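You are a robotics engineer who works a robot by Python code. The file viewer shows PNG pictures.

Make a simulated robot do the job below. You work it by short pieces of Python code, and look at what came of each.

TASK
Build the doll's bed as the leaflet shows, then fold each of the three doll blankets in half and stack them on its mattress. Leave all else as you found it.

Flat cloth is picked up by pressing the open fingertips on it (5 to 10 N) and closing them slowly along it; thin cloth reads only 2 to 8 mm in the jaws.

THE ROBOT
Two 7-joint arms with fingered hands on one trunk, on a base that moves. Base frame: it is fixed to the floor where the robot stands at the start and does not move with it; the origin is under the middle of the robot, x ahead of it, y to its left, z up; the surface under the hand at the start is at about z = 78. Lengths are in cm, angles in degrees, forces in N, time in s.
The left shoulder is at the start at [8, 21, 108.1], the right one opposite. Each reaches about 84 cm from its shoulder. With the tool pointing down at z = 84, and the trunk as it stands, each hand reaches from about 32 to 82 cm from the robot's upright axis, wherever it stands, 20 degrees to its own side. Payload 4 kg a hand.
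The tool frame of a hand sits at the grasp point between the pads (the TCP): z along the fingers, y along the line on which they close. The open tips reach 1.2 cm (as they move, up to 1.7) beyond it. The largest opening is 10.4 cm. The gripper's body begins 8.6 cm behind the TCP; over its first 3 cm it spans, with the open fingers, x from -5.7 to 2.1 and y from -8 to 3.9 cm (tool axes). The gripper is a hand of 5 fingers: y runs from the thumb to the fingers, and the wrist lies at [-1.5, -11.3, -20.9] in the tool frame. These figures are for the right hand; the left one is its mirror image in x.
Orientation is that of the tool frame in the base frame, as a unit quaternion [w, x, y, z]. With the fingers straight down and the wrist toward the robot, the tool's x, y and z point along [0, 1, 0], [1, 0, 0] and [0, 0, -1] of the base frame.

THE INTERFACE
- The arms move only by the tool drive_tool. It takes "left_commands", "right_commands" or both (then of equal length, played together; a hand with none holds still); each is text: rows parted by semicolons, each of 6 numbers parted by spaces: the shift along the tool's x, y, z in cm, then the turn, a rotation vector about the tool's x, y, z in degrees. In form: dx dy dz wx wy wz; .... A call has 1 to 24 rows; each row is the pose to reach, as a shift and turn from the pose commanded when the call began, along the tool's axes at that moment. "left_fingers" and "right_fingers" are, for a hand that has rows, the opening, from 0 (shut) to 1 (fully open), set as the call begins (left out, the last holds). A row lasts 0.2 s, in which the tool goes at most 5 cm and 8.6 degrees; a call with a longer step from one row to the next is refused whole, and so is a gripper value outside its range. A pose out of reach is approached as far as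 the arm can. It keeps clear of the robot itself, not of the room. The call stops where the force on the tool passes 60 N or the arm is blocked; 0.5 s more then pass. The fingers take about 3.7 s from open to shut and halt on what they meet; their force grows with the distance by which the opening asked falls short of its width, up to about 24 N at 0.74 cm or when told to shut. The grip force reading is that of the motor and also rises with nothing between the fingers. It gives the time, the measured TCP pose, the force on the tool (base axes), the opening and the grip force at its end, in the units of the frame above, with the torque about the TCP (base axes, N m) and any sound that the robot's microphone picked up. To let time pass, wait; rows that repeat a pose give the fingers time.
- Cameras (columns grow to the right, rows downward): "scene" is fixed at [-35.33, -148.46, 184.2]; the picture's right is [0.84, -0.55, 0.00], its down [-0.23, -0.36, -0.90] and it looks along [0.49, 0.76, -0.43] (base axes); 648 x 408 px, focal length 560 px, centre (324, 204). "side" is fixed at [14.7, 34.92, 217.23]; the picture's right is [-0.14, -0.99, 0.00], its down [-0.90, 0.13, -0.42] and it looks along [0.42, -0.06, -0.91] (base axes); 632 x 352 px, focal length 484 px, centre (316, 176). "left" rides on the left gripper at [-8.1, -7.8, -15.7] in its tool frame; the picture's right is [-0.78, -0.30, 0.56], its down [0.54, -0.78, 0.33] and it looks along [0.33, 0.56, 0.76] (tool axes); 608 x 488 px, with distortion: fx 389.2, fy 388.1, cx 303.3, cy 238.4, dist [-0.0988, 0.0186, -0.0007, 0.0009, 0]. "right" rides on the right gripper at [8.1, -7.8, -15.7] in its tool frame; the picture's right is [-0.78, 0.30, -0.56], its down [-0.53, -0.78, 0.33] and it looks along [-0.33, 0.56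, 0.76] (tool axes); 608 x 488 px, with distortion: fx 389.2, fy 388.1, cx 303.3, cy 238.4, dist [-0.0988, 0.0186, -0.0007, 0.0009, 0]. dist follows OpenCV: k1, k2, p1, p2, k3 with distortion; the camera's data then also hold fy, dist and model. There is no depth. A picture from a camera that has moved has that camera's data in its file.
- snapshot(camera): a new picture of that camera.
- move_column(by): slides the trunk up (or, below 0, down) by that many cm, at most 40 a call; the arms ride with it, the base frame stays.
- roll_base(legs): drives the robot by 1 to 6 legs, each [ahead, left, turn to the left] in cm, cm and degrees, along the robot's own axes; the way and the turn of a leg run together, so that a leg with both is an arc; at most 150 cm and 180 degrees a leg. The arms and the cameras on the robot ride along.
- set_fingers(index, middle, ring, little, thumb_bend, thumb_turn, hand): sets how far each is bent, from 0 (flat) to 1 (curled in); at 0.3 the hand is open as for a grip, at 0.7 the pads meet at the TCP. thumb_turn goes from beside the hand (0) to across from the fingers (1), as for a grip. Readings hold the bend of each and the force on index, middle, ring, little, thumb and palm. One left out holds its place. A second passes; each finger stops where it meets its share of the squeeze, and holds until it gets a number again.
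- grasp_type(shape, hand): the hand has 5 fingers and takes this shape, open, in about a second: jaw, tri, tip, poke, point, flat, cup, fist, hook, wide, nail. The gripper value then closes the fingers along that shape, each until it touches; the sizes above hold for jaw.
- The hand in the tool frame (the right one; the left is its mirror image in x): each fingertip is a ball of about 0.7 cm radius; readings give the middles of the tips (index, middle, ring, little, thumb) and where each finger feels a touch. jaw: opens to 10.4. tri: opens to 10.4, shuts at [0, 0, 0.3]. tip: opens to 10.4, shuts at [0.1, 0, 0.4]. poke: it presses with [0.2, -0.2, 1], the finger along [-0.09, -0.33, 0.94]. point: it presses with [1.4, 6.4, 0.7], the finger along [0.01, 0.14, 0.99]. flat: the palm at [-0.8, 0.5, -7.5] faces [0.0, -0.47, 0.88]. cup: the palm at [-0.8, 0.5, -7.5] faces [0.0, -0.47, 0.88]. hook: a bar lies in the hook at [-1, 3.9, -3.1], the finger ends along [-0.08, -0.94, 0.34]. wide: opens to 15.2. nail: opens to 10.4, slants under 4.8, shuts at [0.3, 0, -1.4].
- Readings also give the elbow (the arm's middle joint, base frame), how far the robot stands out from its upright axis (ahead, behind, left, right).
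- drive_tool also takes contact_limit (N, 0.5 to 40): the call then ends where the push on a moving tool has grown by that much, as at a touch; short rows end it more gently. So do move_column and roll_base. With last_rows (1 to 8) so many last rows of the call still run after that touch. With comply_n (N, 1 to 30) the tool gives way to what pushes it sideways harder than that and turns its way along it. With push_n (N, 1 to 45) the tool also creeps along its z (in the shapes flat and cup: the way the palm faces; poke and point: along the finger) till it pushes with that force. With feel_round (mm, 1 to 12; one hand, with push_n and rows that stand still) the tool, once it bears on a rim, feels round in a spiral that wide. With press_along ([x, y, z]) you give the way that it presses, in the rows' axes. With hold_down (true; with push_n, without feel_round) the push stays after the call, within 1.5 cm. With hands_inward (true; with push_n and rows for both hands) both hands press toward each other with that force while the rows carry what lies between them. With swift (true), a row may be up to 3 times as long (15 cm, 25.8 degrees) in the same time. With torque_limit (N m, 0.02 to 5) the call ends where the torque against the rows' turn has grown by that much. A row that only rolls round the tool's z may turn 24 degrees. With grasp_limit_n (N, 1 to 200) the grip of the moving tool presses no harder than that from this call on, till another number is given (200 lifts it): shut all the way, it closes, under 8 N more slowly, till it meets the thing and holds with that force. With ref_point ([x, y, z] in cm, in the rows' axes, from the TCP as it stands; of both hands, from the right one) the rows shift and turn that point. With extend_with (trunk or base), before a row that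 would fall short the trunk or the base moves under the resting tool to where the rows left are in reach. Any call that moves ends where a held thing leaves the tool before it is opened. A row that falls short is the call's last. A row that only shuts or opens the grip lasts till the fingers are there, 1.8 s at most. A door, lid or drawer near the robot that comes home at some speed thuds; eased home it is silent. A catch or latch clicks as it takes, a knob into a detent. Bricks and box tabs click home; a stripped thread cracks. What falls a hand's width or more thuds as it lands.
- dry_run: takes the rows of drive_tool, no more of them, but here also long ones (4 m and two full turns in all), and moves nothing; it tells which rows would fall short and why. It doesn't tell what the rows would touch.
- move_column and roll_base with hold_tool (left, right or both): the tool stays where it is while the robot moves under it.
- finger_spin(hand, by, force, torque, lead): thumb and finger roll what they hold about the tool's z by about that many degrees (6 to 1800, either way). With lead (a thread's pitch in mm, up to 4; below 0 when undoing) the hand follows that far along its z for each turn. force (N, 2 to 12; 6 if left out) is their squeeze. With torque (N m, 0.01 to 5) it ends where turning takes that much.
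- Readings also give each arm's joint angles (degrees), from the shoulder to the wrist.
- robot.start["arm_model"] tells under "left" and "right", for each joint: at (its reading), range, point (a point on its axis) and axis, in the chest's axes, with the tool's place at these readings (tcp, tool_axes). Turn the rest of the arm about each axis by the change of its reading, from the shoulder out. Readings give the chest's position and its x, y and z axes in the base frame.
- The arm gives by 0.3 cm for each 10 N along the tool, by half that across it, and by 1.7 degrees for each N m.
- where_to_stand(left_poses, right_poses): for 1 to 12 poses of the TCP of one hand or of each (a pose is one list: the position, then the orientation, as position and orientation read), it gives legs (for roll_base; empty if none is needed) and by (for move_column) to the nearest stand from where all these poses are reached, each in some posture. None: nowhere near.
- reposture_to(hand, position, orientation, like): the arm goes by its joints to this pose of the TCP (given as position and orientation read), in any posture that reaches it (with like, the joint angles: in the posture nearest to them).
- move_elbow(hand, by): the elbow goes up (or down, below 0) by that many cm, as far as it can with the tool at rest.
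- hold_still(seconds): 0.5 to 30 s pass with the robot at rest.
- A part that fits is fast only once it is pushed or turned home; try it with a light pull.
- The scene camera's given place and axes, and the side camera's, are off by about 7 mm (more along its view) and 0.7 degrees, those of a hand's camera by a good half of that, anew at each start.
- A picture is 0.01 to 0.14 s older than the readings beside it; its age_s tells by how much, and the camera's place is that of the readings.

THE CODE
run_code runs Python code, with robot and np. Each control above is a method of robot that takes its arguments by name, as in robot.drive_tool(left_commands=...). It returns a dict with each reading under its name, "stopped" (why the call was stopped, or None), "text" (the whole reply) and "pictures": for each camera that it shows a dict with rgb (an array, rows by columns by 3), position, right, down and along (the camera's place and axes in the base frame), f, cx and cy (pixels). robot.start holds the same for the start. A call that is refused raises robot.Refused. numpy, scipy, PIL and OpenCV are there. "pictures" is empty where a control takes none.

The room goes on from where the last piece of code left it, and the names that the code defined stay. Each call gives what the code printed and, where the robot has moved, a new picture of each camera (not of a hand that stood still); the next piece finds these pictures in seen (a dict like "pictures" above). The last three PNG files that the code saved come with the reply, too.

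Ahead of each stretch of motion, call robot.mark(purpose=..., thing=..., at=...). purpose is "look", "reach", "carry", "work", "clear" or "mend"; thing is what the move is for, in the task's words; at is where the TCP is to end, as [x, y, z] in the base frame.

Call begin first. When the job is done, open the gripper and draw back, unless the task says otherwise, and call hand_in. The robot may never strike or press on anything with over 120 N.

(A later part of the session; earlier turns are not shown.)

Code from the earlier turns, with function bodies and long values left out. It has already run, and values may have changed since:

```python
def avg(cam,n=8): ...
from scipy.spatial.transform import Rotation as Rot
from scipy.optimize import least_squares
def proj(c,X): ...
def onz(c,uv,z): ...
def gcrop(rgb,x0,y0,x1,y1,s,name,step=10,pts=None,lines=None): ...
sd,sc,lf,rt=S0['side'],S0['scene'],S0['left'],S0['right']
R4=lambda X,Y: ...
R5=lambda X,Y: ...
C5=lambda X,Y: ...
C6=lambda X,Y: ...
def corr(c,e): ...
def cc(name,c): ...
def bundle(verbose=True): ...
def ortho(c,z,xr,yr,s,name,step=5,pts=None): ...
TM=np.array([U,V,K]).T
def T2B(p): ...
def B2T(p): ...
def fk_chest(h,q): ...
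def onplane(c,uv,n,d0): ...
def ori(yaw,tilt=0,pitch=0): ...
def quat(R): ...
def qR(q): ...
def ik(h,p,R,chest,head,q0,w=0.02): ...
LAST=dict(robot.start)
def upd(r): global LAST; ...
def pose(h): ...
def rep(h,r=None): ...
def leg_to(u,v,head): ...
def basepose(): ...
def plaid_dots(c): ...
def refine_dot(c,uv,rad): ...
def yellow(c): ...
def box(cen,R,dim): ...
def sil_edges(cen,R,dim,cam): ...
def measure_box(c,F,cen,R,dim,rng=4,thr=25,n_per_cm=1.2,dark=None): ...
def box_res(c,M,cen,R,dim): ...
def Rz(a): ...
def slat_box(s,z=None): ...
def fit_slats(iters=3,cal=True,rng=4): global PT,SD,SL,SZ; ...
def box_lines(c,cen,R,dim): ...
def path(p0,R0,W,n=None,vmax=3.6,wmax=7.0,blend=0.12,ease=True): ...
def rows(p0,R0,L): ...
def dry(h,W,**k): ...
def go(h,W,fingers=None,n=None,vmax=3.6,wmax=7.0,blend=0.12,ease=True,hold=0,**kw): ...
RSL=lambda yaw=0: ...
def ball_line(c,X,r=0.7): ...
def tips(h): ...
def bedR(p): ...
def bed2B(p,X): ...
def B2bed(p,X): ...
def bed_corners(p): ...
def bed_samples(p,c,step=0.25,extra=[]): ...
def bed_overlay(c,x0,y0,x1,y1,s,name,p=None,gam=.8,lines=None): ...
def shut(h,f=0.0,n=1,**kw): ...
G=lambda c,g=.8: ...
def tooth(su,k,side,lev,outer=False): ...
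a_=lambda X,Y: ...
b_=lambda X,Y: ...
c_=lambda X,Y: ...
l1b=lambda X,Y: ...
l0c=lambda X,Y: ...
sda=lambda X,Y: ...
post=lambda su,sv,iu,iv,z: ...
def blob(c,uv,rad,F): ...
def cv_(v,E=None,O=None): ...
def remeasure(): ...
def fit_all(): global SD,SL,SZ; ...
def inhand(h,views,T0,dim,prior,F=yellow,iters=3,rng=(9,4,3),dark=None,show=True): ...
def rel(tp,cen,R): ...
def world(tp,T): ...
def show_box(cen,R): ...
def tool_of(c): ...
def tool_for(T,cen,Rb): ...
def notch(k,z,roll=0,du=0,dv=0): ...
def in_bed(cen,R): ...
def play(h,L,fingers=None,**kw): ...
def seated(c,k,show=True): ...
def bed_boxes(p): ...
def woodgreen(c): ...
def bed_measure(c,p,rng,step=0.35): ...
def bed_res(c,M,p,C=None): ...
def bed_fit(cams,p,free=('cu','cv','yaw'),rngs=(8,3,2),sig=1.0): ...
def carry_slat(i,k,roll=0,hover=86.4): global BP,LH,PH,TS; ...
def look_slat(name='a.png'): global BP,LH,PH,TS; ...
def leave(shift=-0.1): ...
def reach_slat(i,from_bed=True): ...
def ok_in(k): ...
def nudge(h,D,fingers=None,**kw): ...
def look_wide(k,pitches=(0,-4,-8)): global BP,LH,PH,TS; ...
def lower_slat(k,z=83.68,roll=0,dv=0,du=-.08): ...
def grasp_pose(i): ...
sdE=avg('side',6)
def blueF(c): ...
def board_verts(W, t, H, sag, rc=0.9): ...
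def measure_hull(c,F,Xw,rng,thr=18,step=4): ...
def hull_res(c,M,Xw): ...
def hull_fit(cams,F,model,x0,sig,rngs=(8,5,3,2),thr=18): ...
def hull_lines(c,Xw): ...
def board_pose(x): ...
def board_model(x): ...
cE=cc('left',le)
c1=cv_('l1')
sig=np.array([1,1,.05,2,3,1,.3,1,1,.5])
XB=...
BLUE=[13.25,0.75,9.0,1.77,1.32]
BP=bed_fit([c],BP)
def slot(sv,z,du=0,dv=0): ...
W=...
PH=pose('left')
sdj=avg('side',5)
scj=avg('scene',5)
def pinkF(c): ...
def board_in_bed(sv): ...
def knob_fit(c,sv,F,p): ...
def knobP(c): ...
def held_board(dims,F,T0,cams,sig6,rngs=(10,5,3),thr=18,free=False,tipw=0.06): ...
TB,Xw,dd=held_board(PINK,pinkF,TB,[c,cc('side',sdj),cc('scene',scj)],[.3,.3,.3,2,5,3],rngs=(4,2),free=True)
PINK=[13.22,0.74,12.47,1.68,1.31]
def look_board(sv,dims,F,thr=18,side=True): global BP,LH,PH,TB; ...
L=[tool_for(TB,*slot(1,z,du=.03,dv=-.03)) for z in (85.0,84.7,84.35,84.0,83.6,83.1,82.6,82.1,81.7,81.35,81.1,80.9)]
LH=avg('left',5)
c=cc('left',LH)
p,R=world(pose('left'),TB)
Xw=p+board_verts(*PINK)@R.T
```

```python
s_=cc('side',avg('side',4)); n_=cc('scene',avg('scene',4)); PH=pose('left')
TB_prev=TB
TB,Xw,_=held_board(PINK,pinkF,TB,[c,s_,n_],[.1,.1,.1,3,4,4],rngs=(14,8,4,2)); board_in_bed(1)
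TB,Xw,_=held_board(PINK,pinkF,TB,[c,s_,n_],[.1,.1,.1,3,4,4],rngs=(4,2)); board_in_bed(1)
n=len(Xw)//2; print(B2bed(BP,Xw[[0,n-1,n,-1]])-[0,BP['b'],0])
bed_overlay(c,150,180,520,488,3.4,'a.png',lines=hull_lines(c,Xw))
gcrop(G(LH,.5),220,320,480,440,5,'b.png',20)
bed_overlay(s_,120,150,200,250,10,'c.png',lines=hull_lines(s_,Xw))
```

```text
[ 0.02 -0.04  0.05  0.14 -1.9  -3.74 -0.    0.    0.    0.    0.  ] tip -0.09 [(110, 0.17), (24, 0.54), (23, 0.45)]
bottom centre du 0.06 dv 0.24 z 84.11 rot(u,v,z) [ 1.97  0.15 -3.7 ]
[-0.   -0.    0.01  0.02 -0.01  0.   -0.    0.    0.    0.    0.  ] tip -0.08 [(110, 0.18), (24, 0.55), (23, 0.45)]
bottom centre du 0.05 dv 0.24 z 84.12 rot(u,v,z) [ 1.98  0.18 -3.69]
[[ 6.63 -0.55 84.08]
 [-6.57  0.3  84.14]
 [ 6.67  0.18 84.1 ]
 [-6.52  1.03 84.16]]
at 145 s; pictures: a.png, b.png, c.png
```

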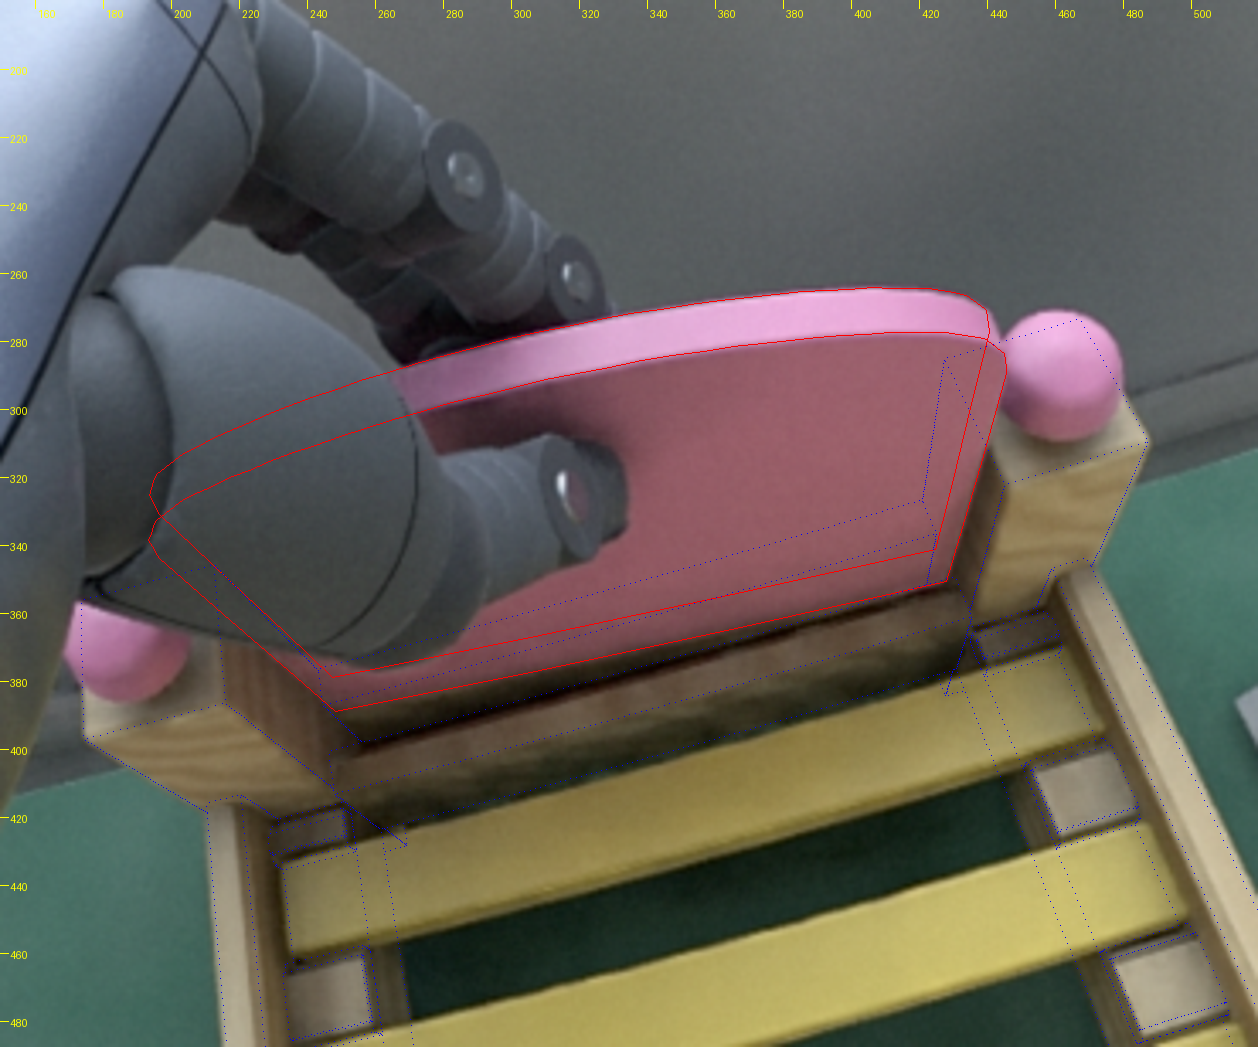

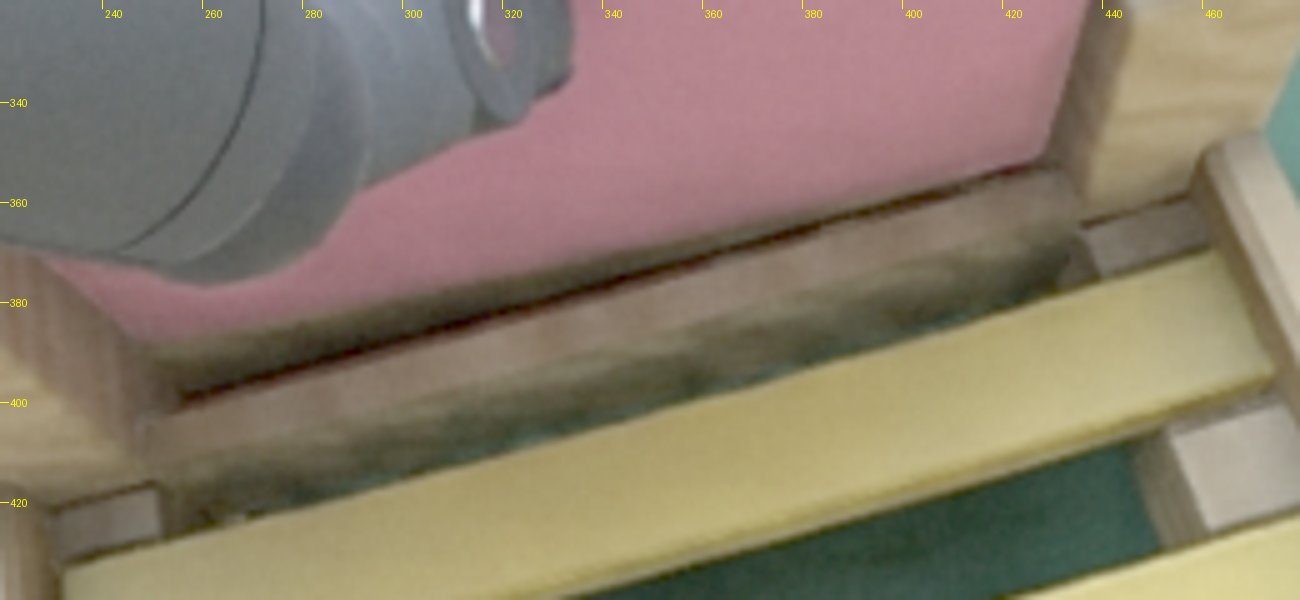

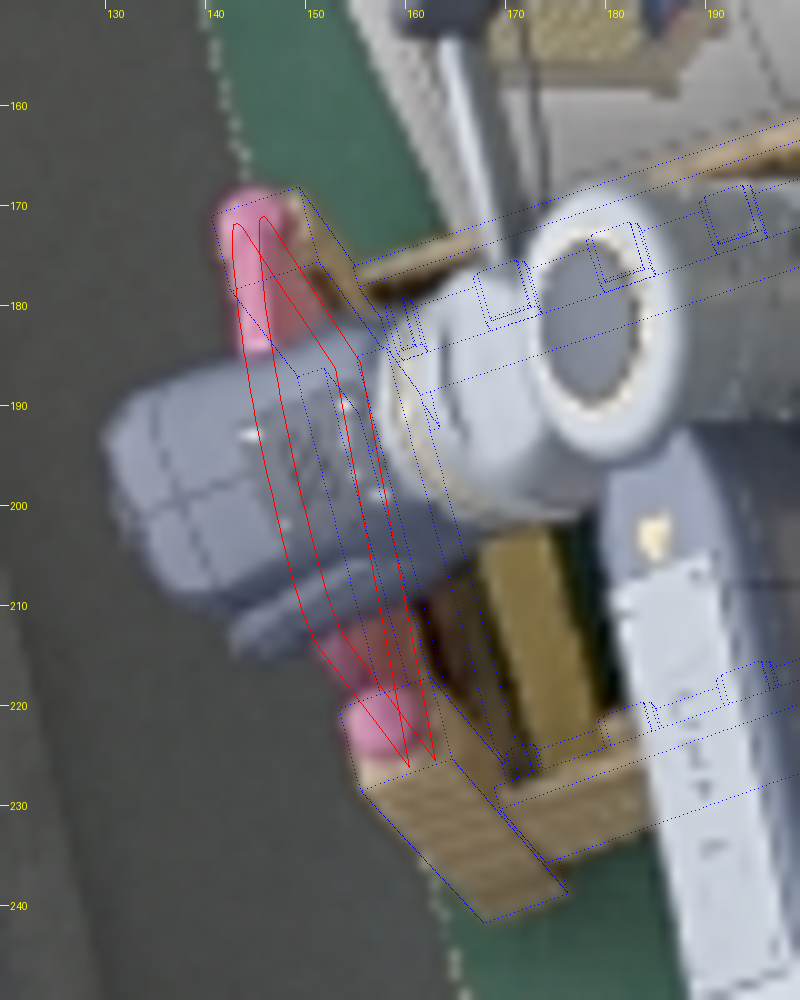

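```python
robot.mark(purpose='mend',thing='headboard',at=tool_for(TB,*slot(1,81))[0].tolist())
p0,R0=pose('left'); h=tool_for(TB,*slot(1,84.45,du=.03))
L=[(p0+[0,0,.3],R0),h,tool_for(TB,*slot(1,84.3,du=.03))]+[tool_for(TB,*slot(1,z,du=.03)) for z in (84.05,83.8,83.5,83.1,82.6,82.1,81.7,81.35,81.1,80.9)]
r=play('left',L,contact_limit=7)
def look_board(sv,dims,F,thr=18,rngs=(12,6,3,2)):
    global TB,LH,PH
    LH=avg('left',5); PH=pose('left'); c=cc('left',LH); s_=cc('side',avg('side',4)); n_=cc('scene',avg('scene',4))
    q=bed_fit([c],BP)
    TB,Xw,_=held_board(dims,F,TB,[c,s_,n_],[.1,.1,.1,3,4,4],rngs=rngs,thr=thr); board_in_bed(sv)
    n=len(Xw)//2; print(B2bed(BP,(Xw[[0,n-1]]+Xw[[n,-1]])/2)-[0,sv*BP['b'],0])
    bed_overlay(c,150,180,520,488,3.4,'a.png',lines=hull_lines(c,Xw))
    return q
board_in_bed(1); TB_prev=TB
q=look_board(1,PINK,pinkF,rngs=(6,3))
```

```text
left T [87.26 54.58 91.81] y [-0.134, 0.99, 0.05] z [0.438, 0.104, -0.893] F [-0.6 -1.5  6.6] open 0.0 grip 12.4 ff [8.5, 6.6, 0.0, 0.0, 15.0, 0.0] q [88.6, 80.3, -67.0, 53.7, 23.4, -87.0, 108.1] stopped None t 147.6
bottom centre du 0.11 dv -0.02 z 81.36 rot(u,v,z) [ 0.05 -0.43  0.02]
{'cu': 87.74, 'cv': 38.82, 'yaw': 0.09} [(44, 0.1)]
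[-0.02 -0.09  0.09  1.59  1.49  0.78  0.   -0.    0.   -0.   -0.  ] tip -0.05 [(63, 0.16), (13, 0.42), (15, 0.71)]
bottom centre du -0.09 dv -0.31 z 81.45 rot(u,v,z) [-1.44  1.16  0.79]
[[ 6.52 -0.22 81.31]
 [-6.7  -0.4  81.58]]
at 148 s; pictures: scene, left, side, a.png
```

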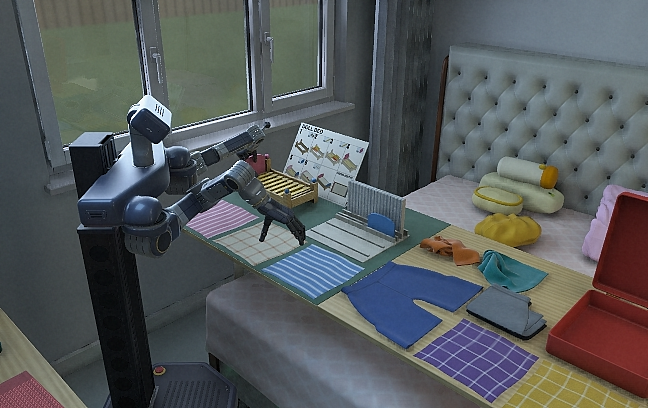

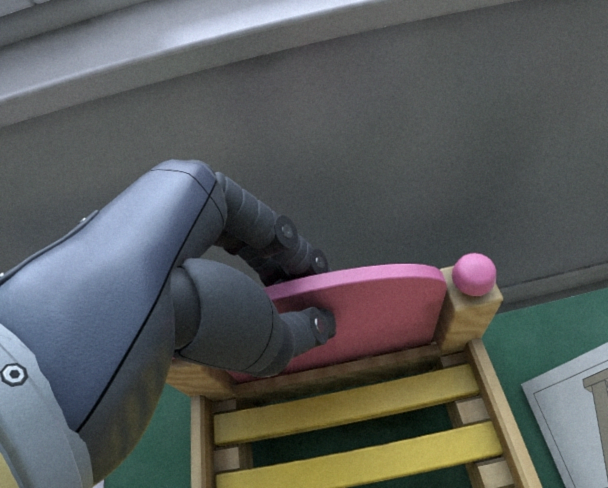

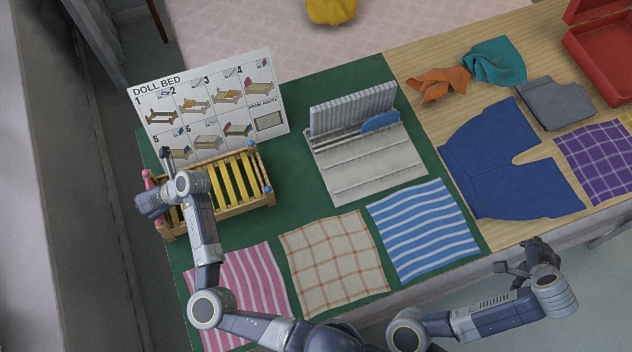

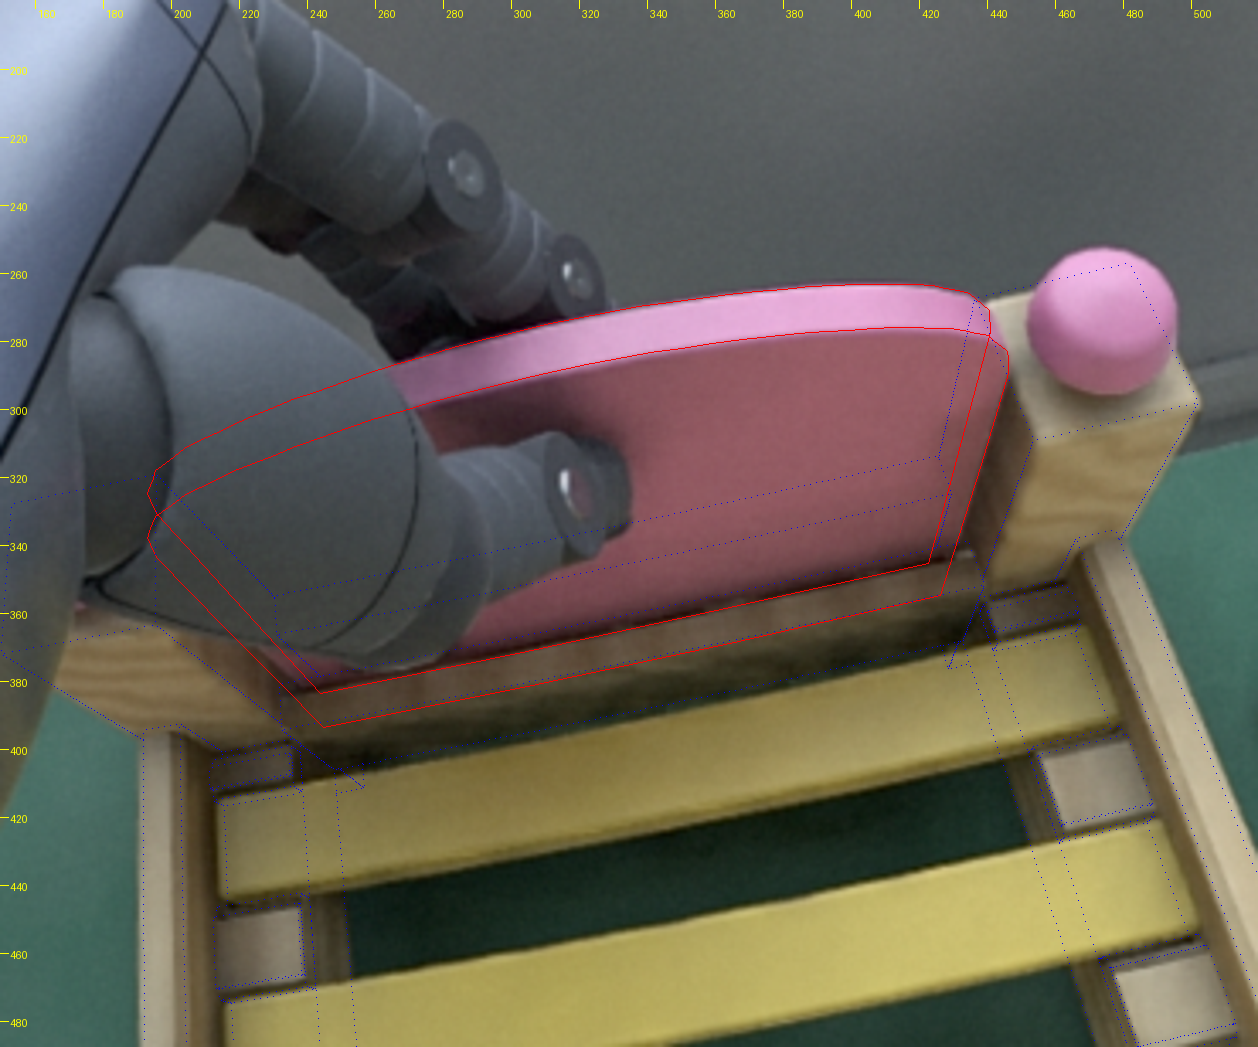

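```python
nb=bedR(BP)[:,1]
old=dict(BP,cv=38.58)
X=onplane(cv_('l4'),[c_(640,535),c_(520,705),c_(735,428)],nb,bed2B(old,[0,-(BP['b']-BP['ci']),0])@nb); print('floor seam z',X[:,2])
if abs(X[:,2].mean()-81.4)<0.35:
    gB=T2B([90.62,-18.45,85.7])
    robot.mark(purpose='clear',thing='headboard',at=(pose('left')[0]+[0,0,7]).tolist())
    p0,R0=pose('left')
    L=[(p0+[0,0,d],R0) for d in (.3,.4,.45,.5,.6)]
    L+=path(L[-1][0],R0,[(p0+[0,0,5.5],R0),(T2B([87,48,99]),Rz(-8)@R0)],n=5,ease=False)
    r=play('left',L,0.22)
    lk=avg('left',5); c=cc('left',lk); s_=cc('side',avg('side',4)); n_=cc('scene',avg('scene',4))
    def seat_board(sv,dims,F,cams,thr=18):
        def m(x):
            p,R=slot(sv,x[2],x[0],x[1]); R=TM@Rot.from_rotvec(np.radians(x[3:])).as_matrix()@TM.T@R; return p+board_verts(*dims)@R.T
        x=hull_fit(cams,F,m,np.array([0,0,81.4,0,0,0]),np.array([.15,.1,1,3,1,.7]),rngs=(6,3,2),thr=thr); return m(x)
    Xw=seat_board(1,PINK,pinkF,[c,s_,n_])
    bed_overlay(c,100,200,520,488,3,'a.png',lines=hull_lines(c,Xw))
```

```text
floor seam z [81.44 81.14 81.26]
left T [87.02 48.1  98.49] y [0.005, 0.999, 0.047] z [0.444, 0.04, -0.895] F [-0.6 -0.7 -0.9] open 2.29 grip 0.2 ff [0.0, 0.0, 0.0, 0.0, 0.0, 0.1] q [88.0, 86.2, -64.9, 63.4, 29.1, -95.0, 104.3] stopped None t 150.0
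[ 0.04  0.07 81.28 -0.19  0.49 -0.04] [(37, 0.13), (27, 0.11), (16, 0.73)]
at 150 s; pictures: scene, left, side, a.png
```

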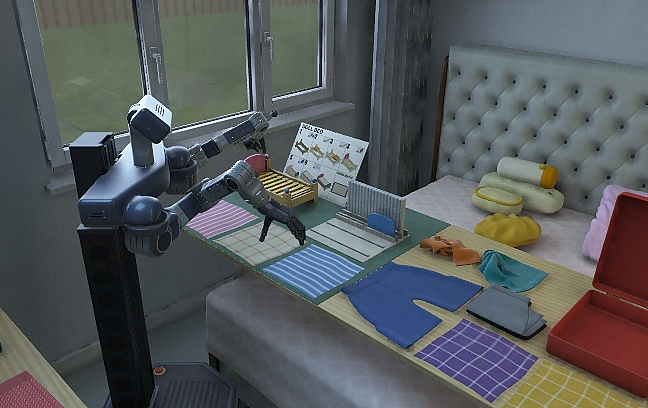

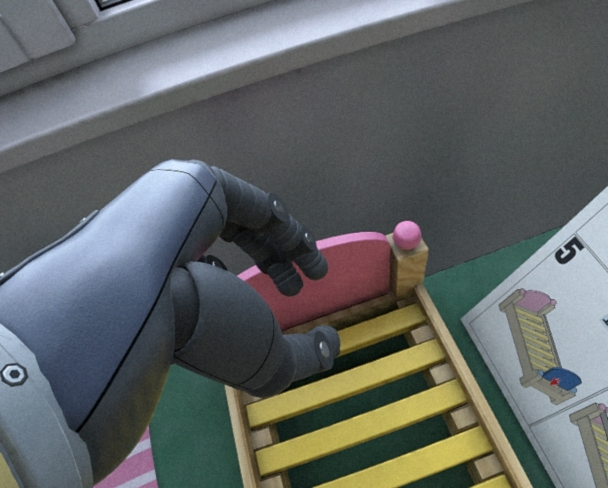

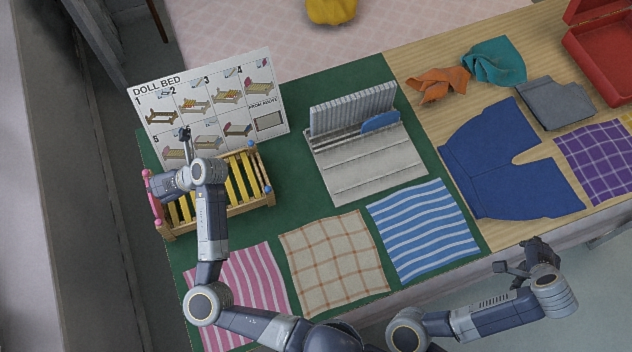

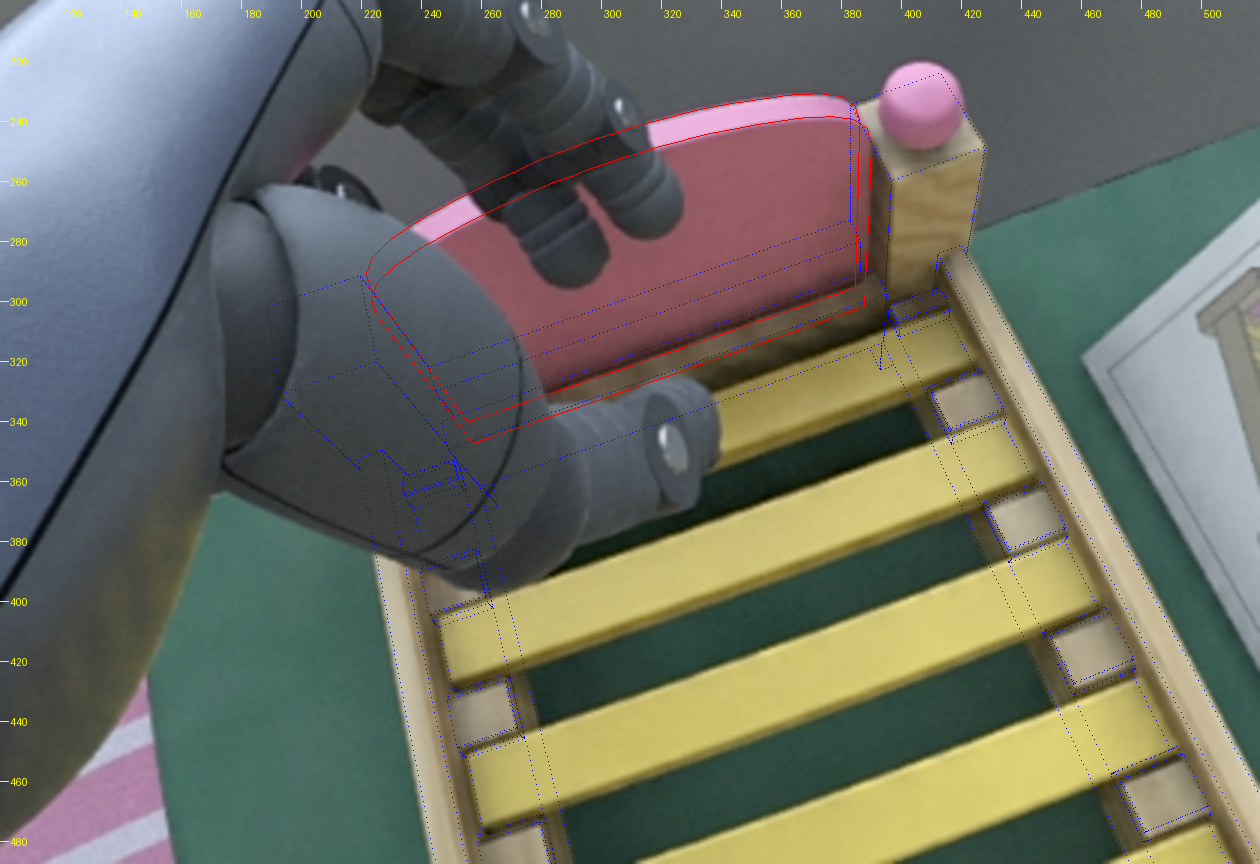

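```python
RB=Rz(-.3)@ori(0,-25,-10)
robot.mark(purpose='reach',thing='footboard',at=gB.tolist())
r=go('left',[(T2B([86.5,15,98.5]),Rz(35)@RB),(T2B([88,-12,95]),RB),(T2B([90.2,-18.4,90.2]),RB)],vmax=4,blend=.08)
lm=avg('left',5); c=cc('left',lm)
XB=hull_fit([c,cE,c1,cc('side',sdE)],blueF,board_model,XB,sig,rngs=(4,2),thr=30)
gcrop(G(lm),100,50,608,488,2.4,'a.png',20,lines=hull_lines(c,board_model(XB)))
gcrop(avg('side',3)['rgb'],300,70,440,200,7,'b.png',20)
```

```text
left T [ 90.31 -18.44  90.39] y [0.985, -0.006, 0.171] z [0.152, -0.422, -0.894] F [-1.  -0.4 -0.6] open 2.29 grip 0.1 ff [0.0, 0.0, 0.0, 0.1, 0.1, 0.0] q [25.5, 83.0, -70.2, 32.3, 43.4, -47.5, 65.2] stopped None t 154.3
    ["left joints allow a turn about the tool's z of: [30.0, -30.0]"]
[ 90.54 -18.62  80.54  -0.87  -0.77  13.02   0.97   6.98   1.55   0.98] [(75, 0.29), (25, 0.35), (50, 0.27), (50, 0.17)]
at 154 s; pictures: scene, left, side, a.png, b.png
```

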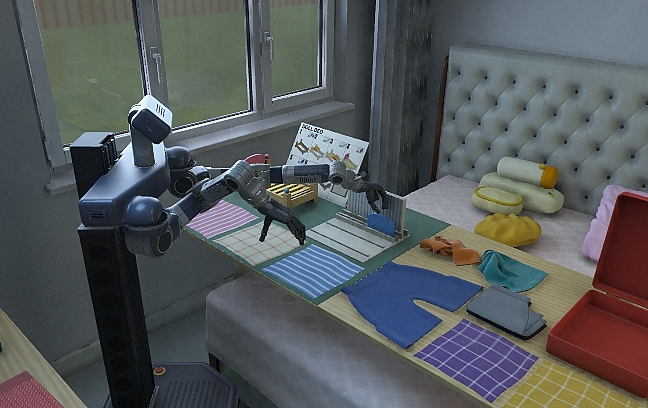

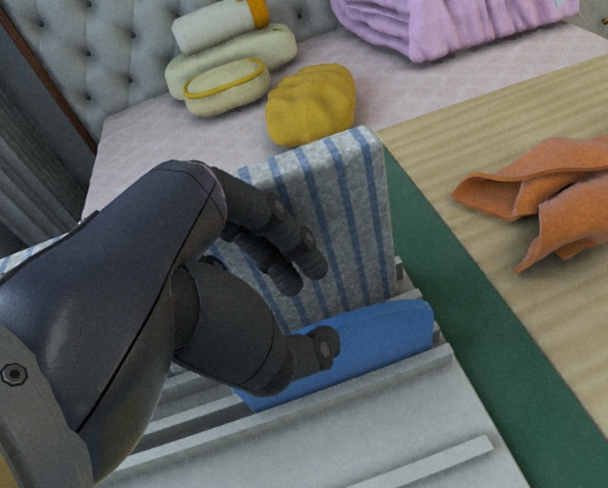

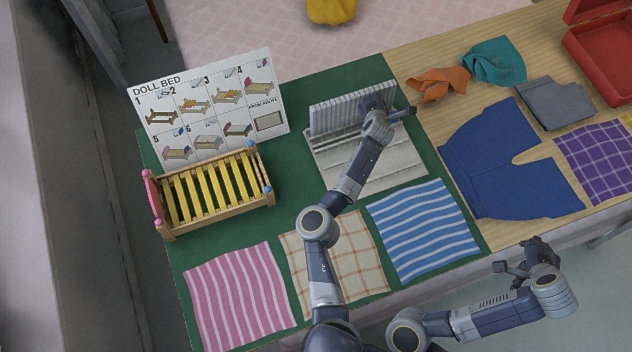

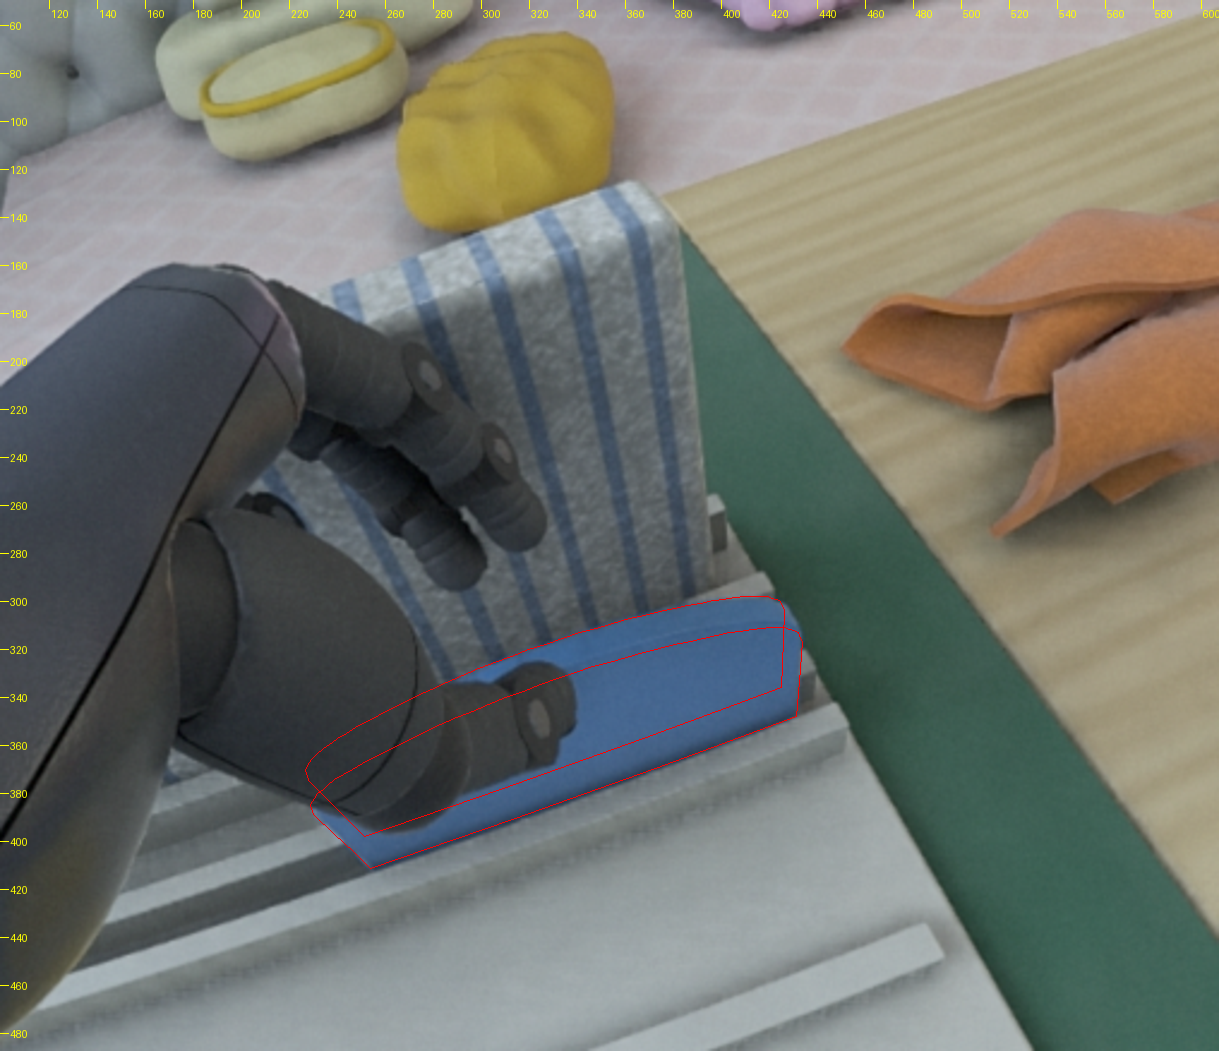

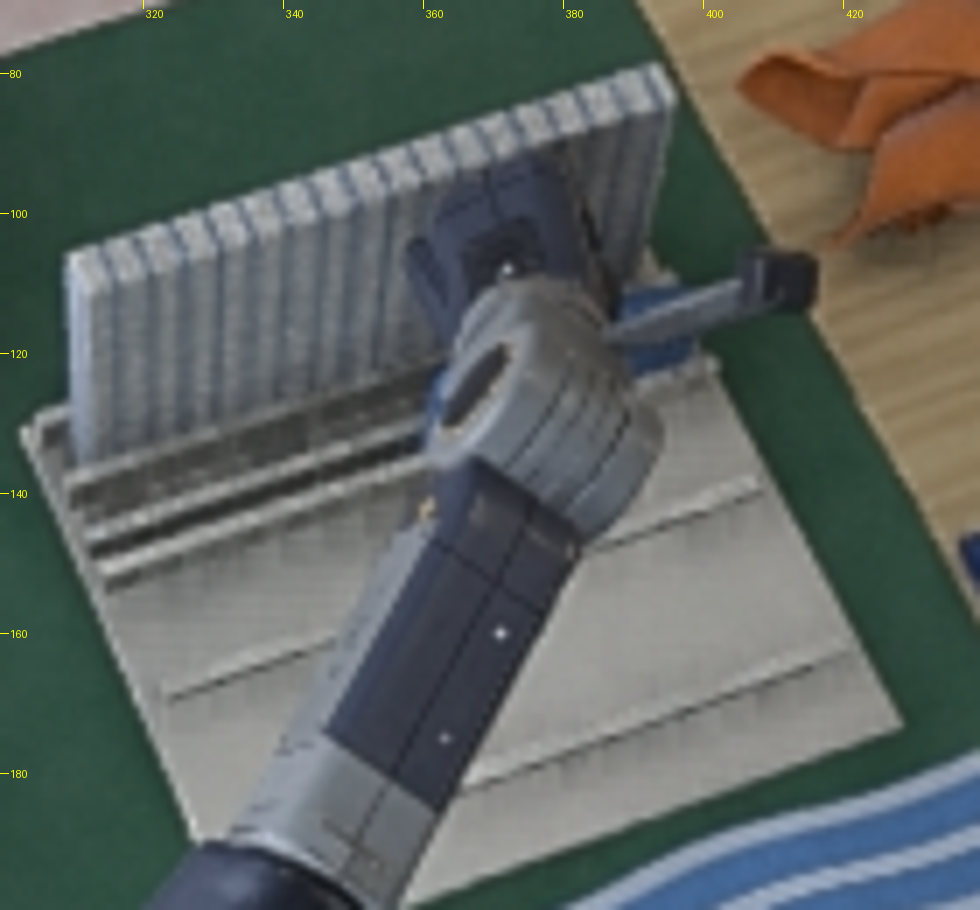

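```python
kn=B2T(onz(cc('side',sd),[(368,92)]*3,np.array([94,95.5,97.]))); print(kn)
assert kn[1,0]<94.6
gB=T2B([90.55,-18.45,85.6])
r=go('left',[(T2B([90.5,-18.45,88.6]),RB),(gB,RB)],n=6,vmax=1.5)
r=shut('left',0.0,1,grasp_limit_n=12); print(r['left_fingertips'])
assert r['left_finger forces'][4]>6
PH=pose('left'); BLUE=[13.22,0.74,8.97,1.68,1.31]
TB=(rel(PH,T2B([90.9,-18.57,78.65]),Rz(-3.5)@TM@Rot.from_rotvec([0,np.radians(-5.5),0]).as_matrix()))
h=tool_for(TB,*slot(-1,90.3)); print(B2T(h[0]))
robot.mark(purpose='carry',thing='footboard',at=tool_for(TB,*slot(-1,81.3))[0].tolist())
p0,R0=pose('left')
W=[(p0+T2B([-.2,0,3.6]),R0),(T2B([87.5,-12,95]),R0),(T2B([86,8,98.5]),Rz(40)@R0),(h[0]+T2B([0,-3,1]),Rz(-6)@h[1]),h]
r=go('left',W,vmax=3.6,wmax=6.5,blend=.06)
LH=avg('left',5); PH=pose('left'); c=cc('left',LH); s_=cc('side',avg('side',5)); n_=cc('scene',avg('scene',5))
TB,Xw,dd=held_board(BLUE,blueF,TB,[c,s_,n_],[.3,.2,.2,2,5,4],rngs=(14,8,4,2),thr=30); board_in_bed(-1)
TB,Xw,dd=held_board(BLUE,blueF,TB,[c,s_,n_],[.3,.2,.2,2,5,4],rngs=(4,2),thr=30,free=True); board_in_bed(-1); print(np.array(dd))
q=bed_fit([c],BP)
bed_overlay(c,100,150,560,488,2.8,'a.png',lines=hull_lines(c,Xw))
bed_overlay(n_,255,130,345,220,10,'b.png',lines=hull_lines(n_,Xw))
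```

```text
[[ 95.96 -15.49  94.  ]
 [ 95.06 -14.93  95.5 ]
 [ 94.17 -14.37  97.  ]]
Traceback (most recent call last):
  File "code61", line 3, in <module>
    assert kn[1,0]<94.6
           ^^^^^^^^^^^^
AssertionError
at 154 s; pictures: none, as the robot has not moved
```

```python
c=cc('left',lm); p0,R0=pose('left')
for xx in (-1.4,-1.9):
    X=onplane(c,[(277.5,205),(308,240),(215,168)],R0[:,0],(p0@R0[:,0])+xx); print(xx,(X-p0)@R0,B2T(X))
```

```text
-1.4 [[-1.4   4.29 -2.48]
 [-1.4   2.91 -0.46]
 [-1.4   4.01 -6.86]] [[ 94.06 -18.69  93.92]
 [ 93.   -19.53  91.88]
 [ 93.11 -16.84  97.78]]
-1.9 [[-1.9   3.36 -3.5 ]
 [-1.9   2.08 -1.63]
 [-1.9   3.09 -7.55]] [[ 92.94 -18.7   94.88]
 [ 91.96 -19.48  92.99]
 [ 92.07 -17.    98.45]]
at 154 s; pictures: none, as the robot has not moved
```

```python
gB=T2B([90.55,-18.45,85.6])
r=go('left',[(T2B([90.5,-18.45,88.6]),RB),(gB,RB)],n=6,vmax=1.5)
r=shut('left',0.0,1,grasp_limit_n=12); print(r['left_fingertips'])
assert r['left_finger forces'][4]>6
PH=pose('left'); BLUE=[13.22,0.74,8.97,1.68,1.31]
TB=(rel(PH,T2B([90.9,-18.57,78.65]),Rz(-3.5)@TM@Rot.from_rotvec([0,np.radians(-5.5),0]).as_matrix()))
h=tool_for(TB,*slot(-1,90.3)); print(B2T(h[0]))
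robot.mark(purpose='carry',thing='footboard',at=tool_for(TB,*slot(-1,81.3))[0].tolist())
p0,R0=pose('left')
W=[(p0+T2B([-.2,0,3.6]),R0),(T2B([87.5,-12,95]),R0),(T2B([86,8,98.5]),Rz(40)@R0),(h[0]+T2B([0,-3,1]),Rz(-6)@h[1]),h]
r=go('left',W,vmax=3.6,wmax=6.5,blend=.06)
LH=avg('left',5); PH=pose('left'); c=cc('left',LH); s_=cc('side',avg('side',5)); n_=cc('scene',avg('scene',5))
TB,Xw,dd=held_board(BLUE,blueF,TB,[c,s_,n_],[.3,.2,.2,2,5,4],rngs=(14,8,4,2),thr=30); board_in_bed(-1)
TB,Xw,dd=held_board(BLUE,blueF,TB,[c,s_,n_],[.3,.2,.2,2,5,4],rngs=(4,2),thr=30,free=True); board_in_bed(-1); print(np.array(dd))
q=bed_fit([c],BP)
bed_overlay(c,100,150,560,488,2.8,'a.png',lines=hull_lines(c,Xw))
bed_overlay(n_,255,130,345,220,10,'b.png',lines=hull_lines(n_,Xw))
```

```text
left T [ 90.6  -18.46  85.55] y [0.984, -0.004, 0.176] z [0.157, -0.428, -0.89] F [-1.5 -0.8 -0.5] open 2.29 grip 0.0 ff [0.0, 0.2, 0.1, 0.0, 0.0, 0.1] q [24.7, 78.9, -72.6, 29.5, 41.7, -41.5, 67.5] stopped None t 155.7
    ["left joints allow a turn about the tool's z of: [20.0, -20.0]"]
left T [ 90.57 -18.49  85.55] y [0.984, -0.004, 0.176] z [0.157, -0.428, -0.89] F [-1.7 -0.4 -0.8] open 0.32 grip 12.2 ff [6.6, 4.9, 0.1, 0.1, 11.8, 0.0] q [24.6, 78.9, -72.5, 29.5, 41.8, -41.5, 67.5] stopped None t 157.4
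   tips [-0.9, 0.81, 0.38] [0.01, -1.01, 0.39]
[[-0.9, 0.81, 0.38], [0.9, 0.68, 0.4], [2.49, -0.69, -6.09], [3.62, -0.82, -6.64], [0.01, -1.01, 0.39]]
[87.42 23.49 97.2 ]
left T [87.34 23.48 97.23] y [-0.051, 0.995, 0.081] z [0.419, 0.095, -0.903] F [-0.9 -0.3 -2.1] open 0.32 grip 11.5 ff [6.0, 5.4, 0.0, 0.1, 11.3, 0.0] q [56.0, 87.5, -69.0, 57.7, 25.8, -115.4, 125.7] stopped None t 161.8
    ["left joints allow a turn about the tool's z of: [210.0, -60.0]"]
[ 0.36 -0.19 -0.14  1.71  1.08  1.71 -0.    0.    0.    0.   -0.  ] tip -0.08 [(111, 0.17), (25, 0.5), (24, 0.28)]
bottom centre du -0.08 dv 0.23 z 90.20 rot(u,v,z) [-1.06  1.65  1.66]
[-0.02 -0.02 -0.01  0.04 -0.3   0.04 -0.06  0.02  0.05  0.06 -0.12] tip -0.05 [(111, 0.16), (24, 0.49), (24, 0.24)]
bottom centre du -0.06 dv 0.24 z 90.19 rot(u,v,z) [-0.75  1.69  1.7 ]
[13.16  0.76  9.02  1.74  1.19]
{'cu': 87.61, 'cv': 38.82, 'yaw': -0.53} [(157, 0.36)]
at 162 s; pictures: scene, left, side, a.png, b.png
```

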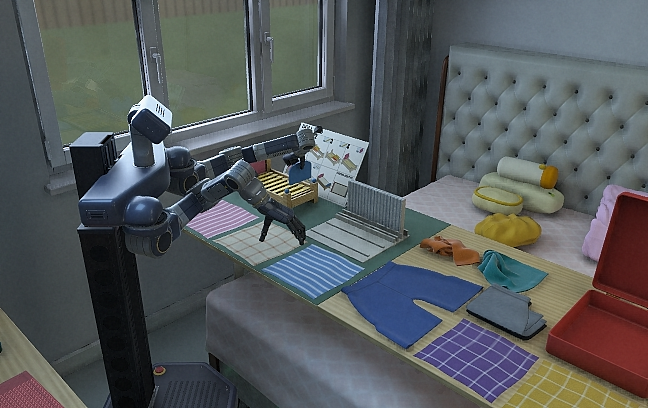

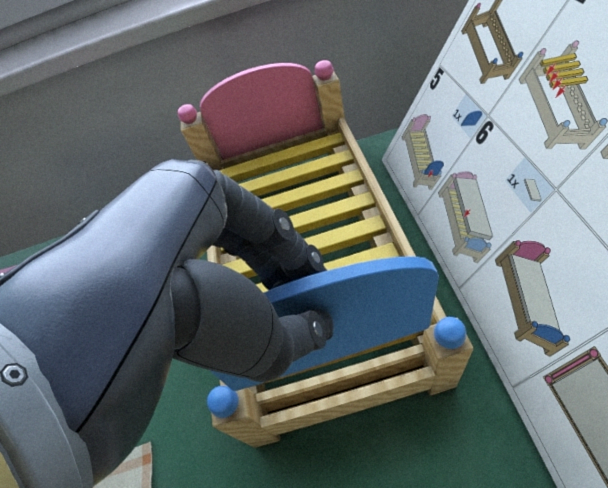

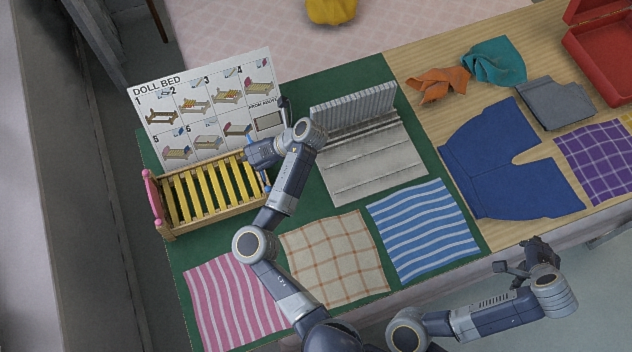

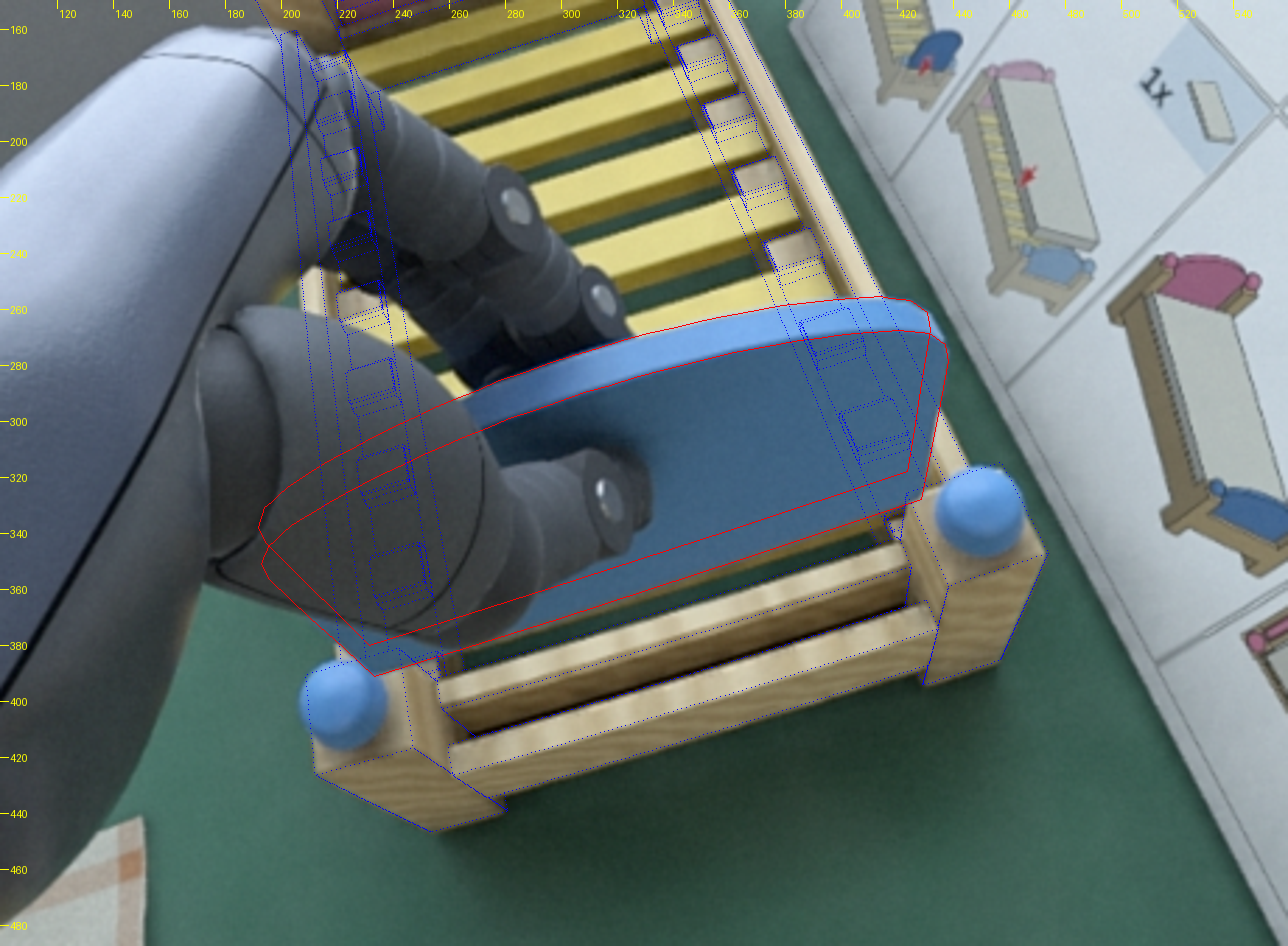

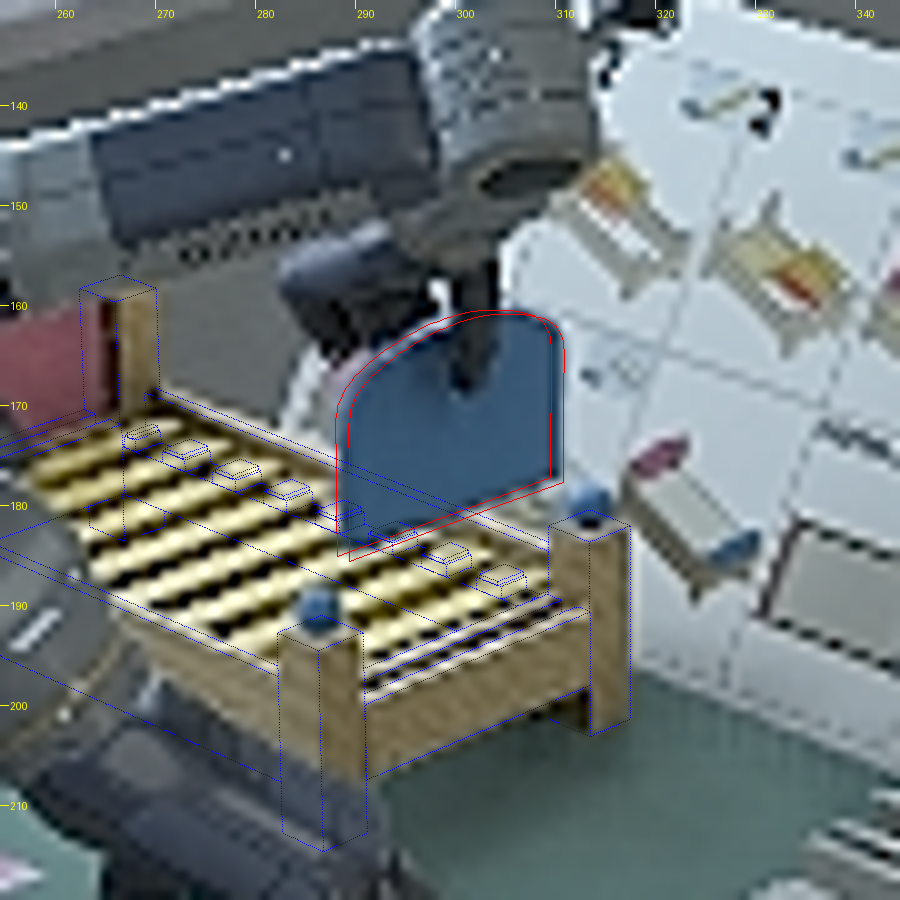

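```python
BLUE=[13.2,0.75,9.0,1.72,1.22]
L=[tool_for(TB,*slot(-1,z,dv=-.05)) for z in (90.0,89.4,88.6,87.8,87.1,86.3,85.5,84.9,84.6)]
r=dry('left',L+[tool_for(TB,*slot(-1,81))])
if 'every row is in reach' in r['text']:
    r=play('left',L,contact_limit=9)
    q=look_board(-1,BLUE,blueF,30,rngs=(8,4,2))
```

```text
every row is in reach
left fingertips at the last pose, as now bent (base frame): [[80.5, 43.1, 88.2], [78.9, 42.8, 87.3], [75.0, 39.9, 92.6], [73.7, 39.6, 92.6], [80.1, 41.2, 87.7]]
left T [87.16 23.17 91.64] y [-0.027, 0.995, 0.095] z [0.443, 0.098, -0.891] F [ 0.1 -0.8 -2.5] open 0.32 grip 11.7 ff [5.6, 5.8, 0.0, 0.0, 11.3, 0.1] q [57.7, 80.3, -72.2, 62.1, 22.6, -111.8, 130.6] stopped None t 164.8
{'cu': 87.61, 'cv': 38.86, 'yaw': -0.4} [(114, 0.49)]
[-0.01  0.04 -0.01 -0.46 -0.28 -0.88 -0.    0.    0.   -0.    0.  ] tip -0.08 [(107, 0.15), (21, 0.2), (25, 0.31)]
bottom centre du -0.06 dv 0.05 z 84.60 rot(u,v,z) [ 0.42 -0.16 -0.67]
[[ 6.54 -0.03 84.62]
 [-6.66  0.13 84.58]]
at 165 s; pictures: scene, left, side, a.png
```

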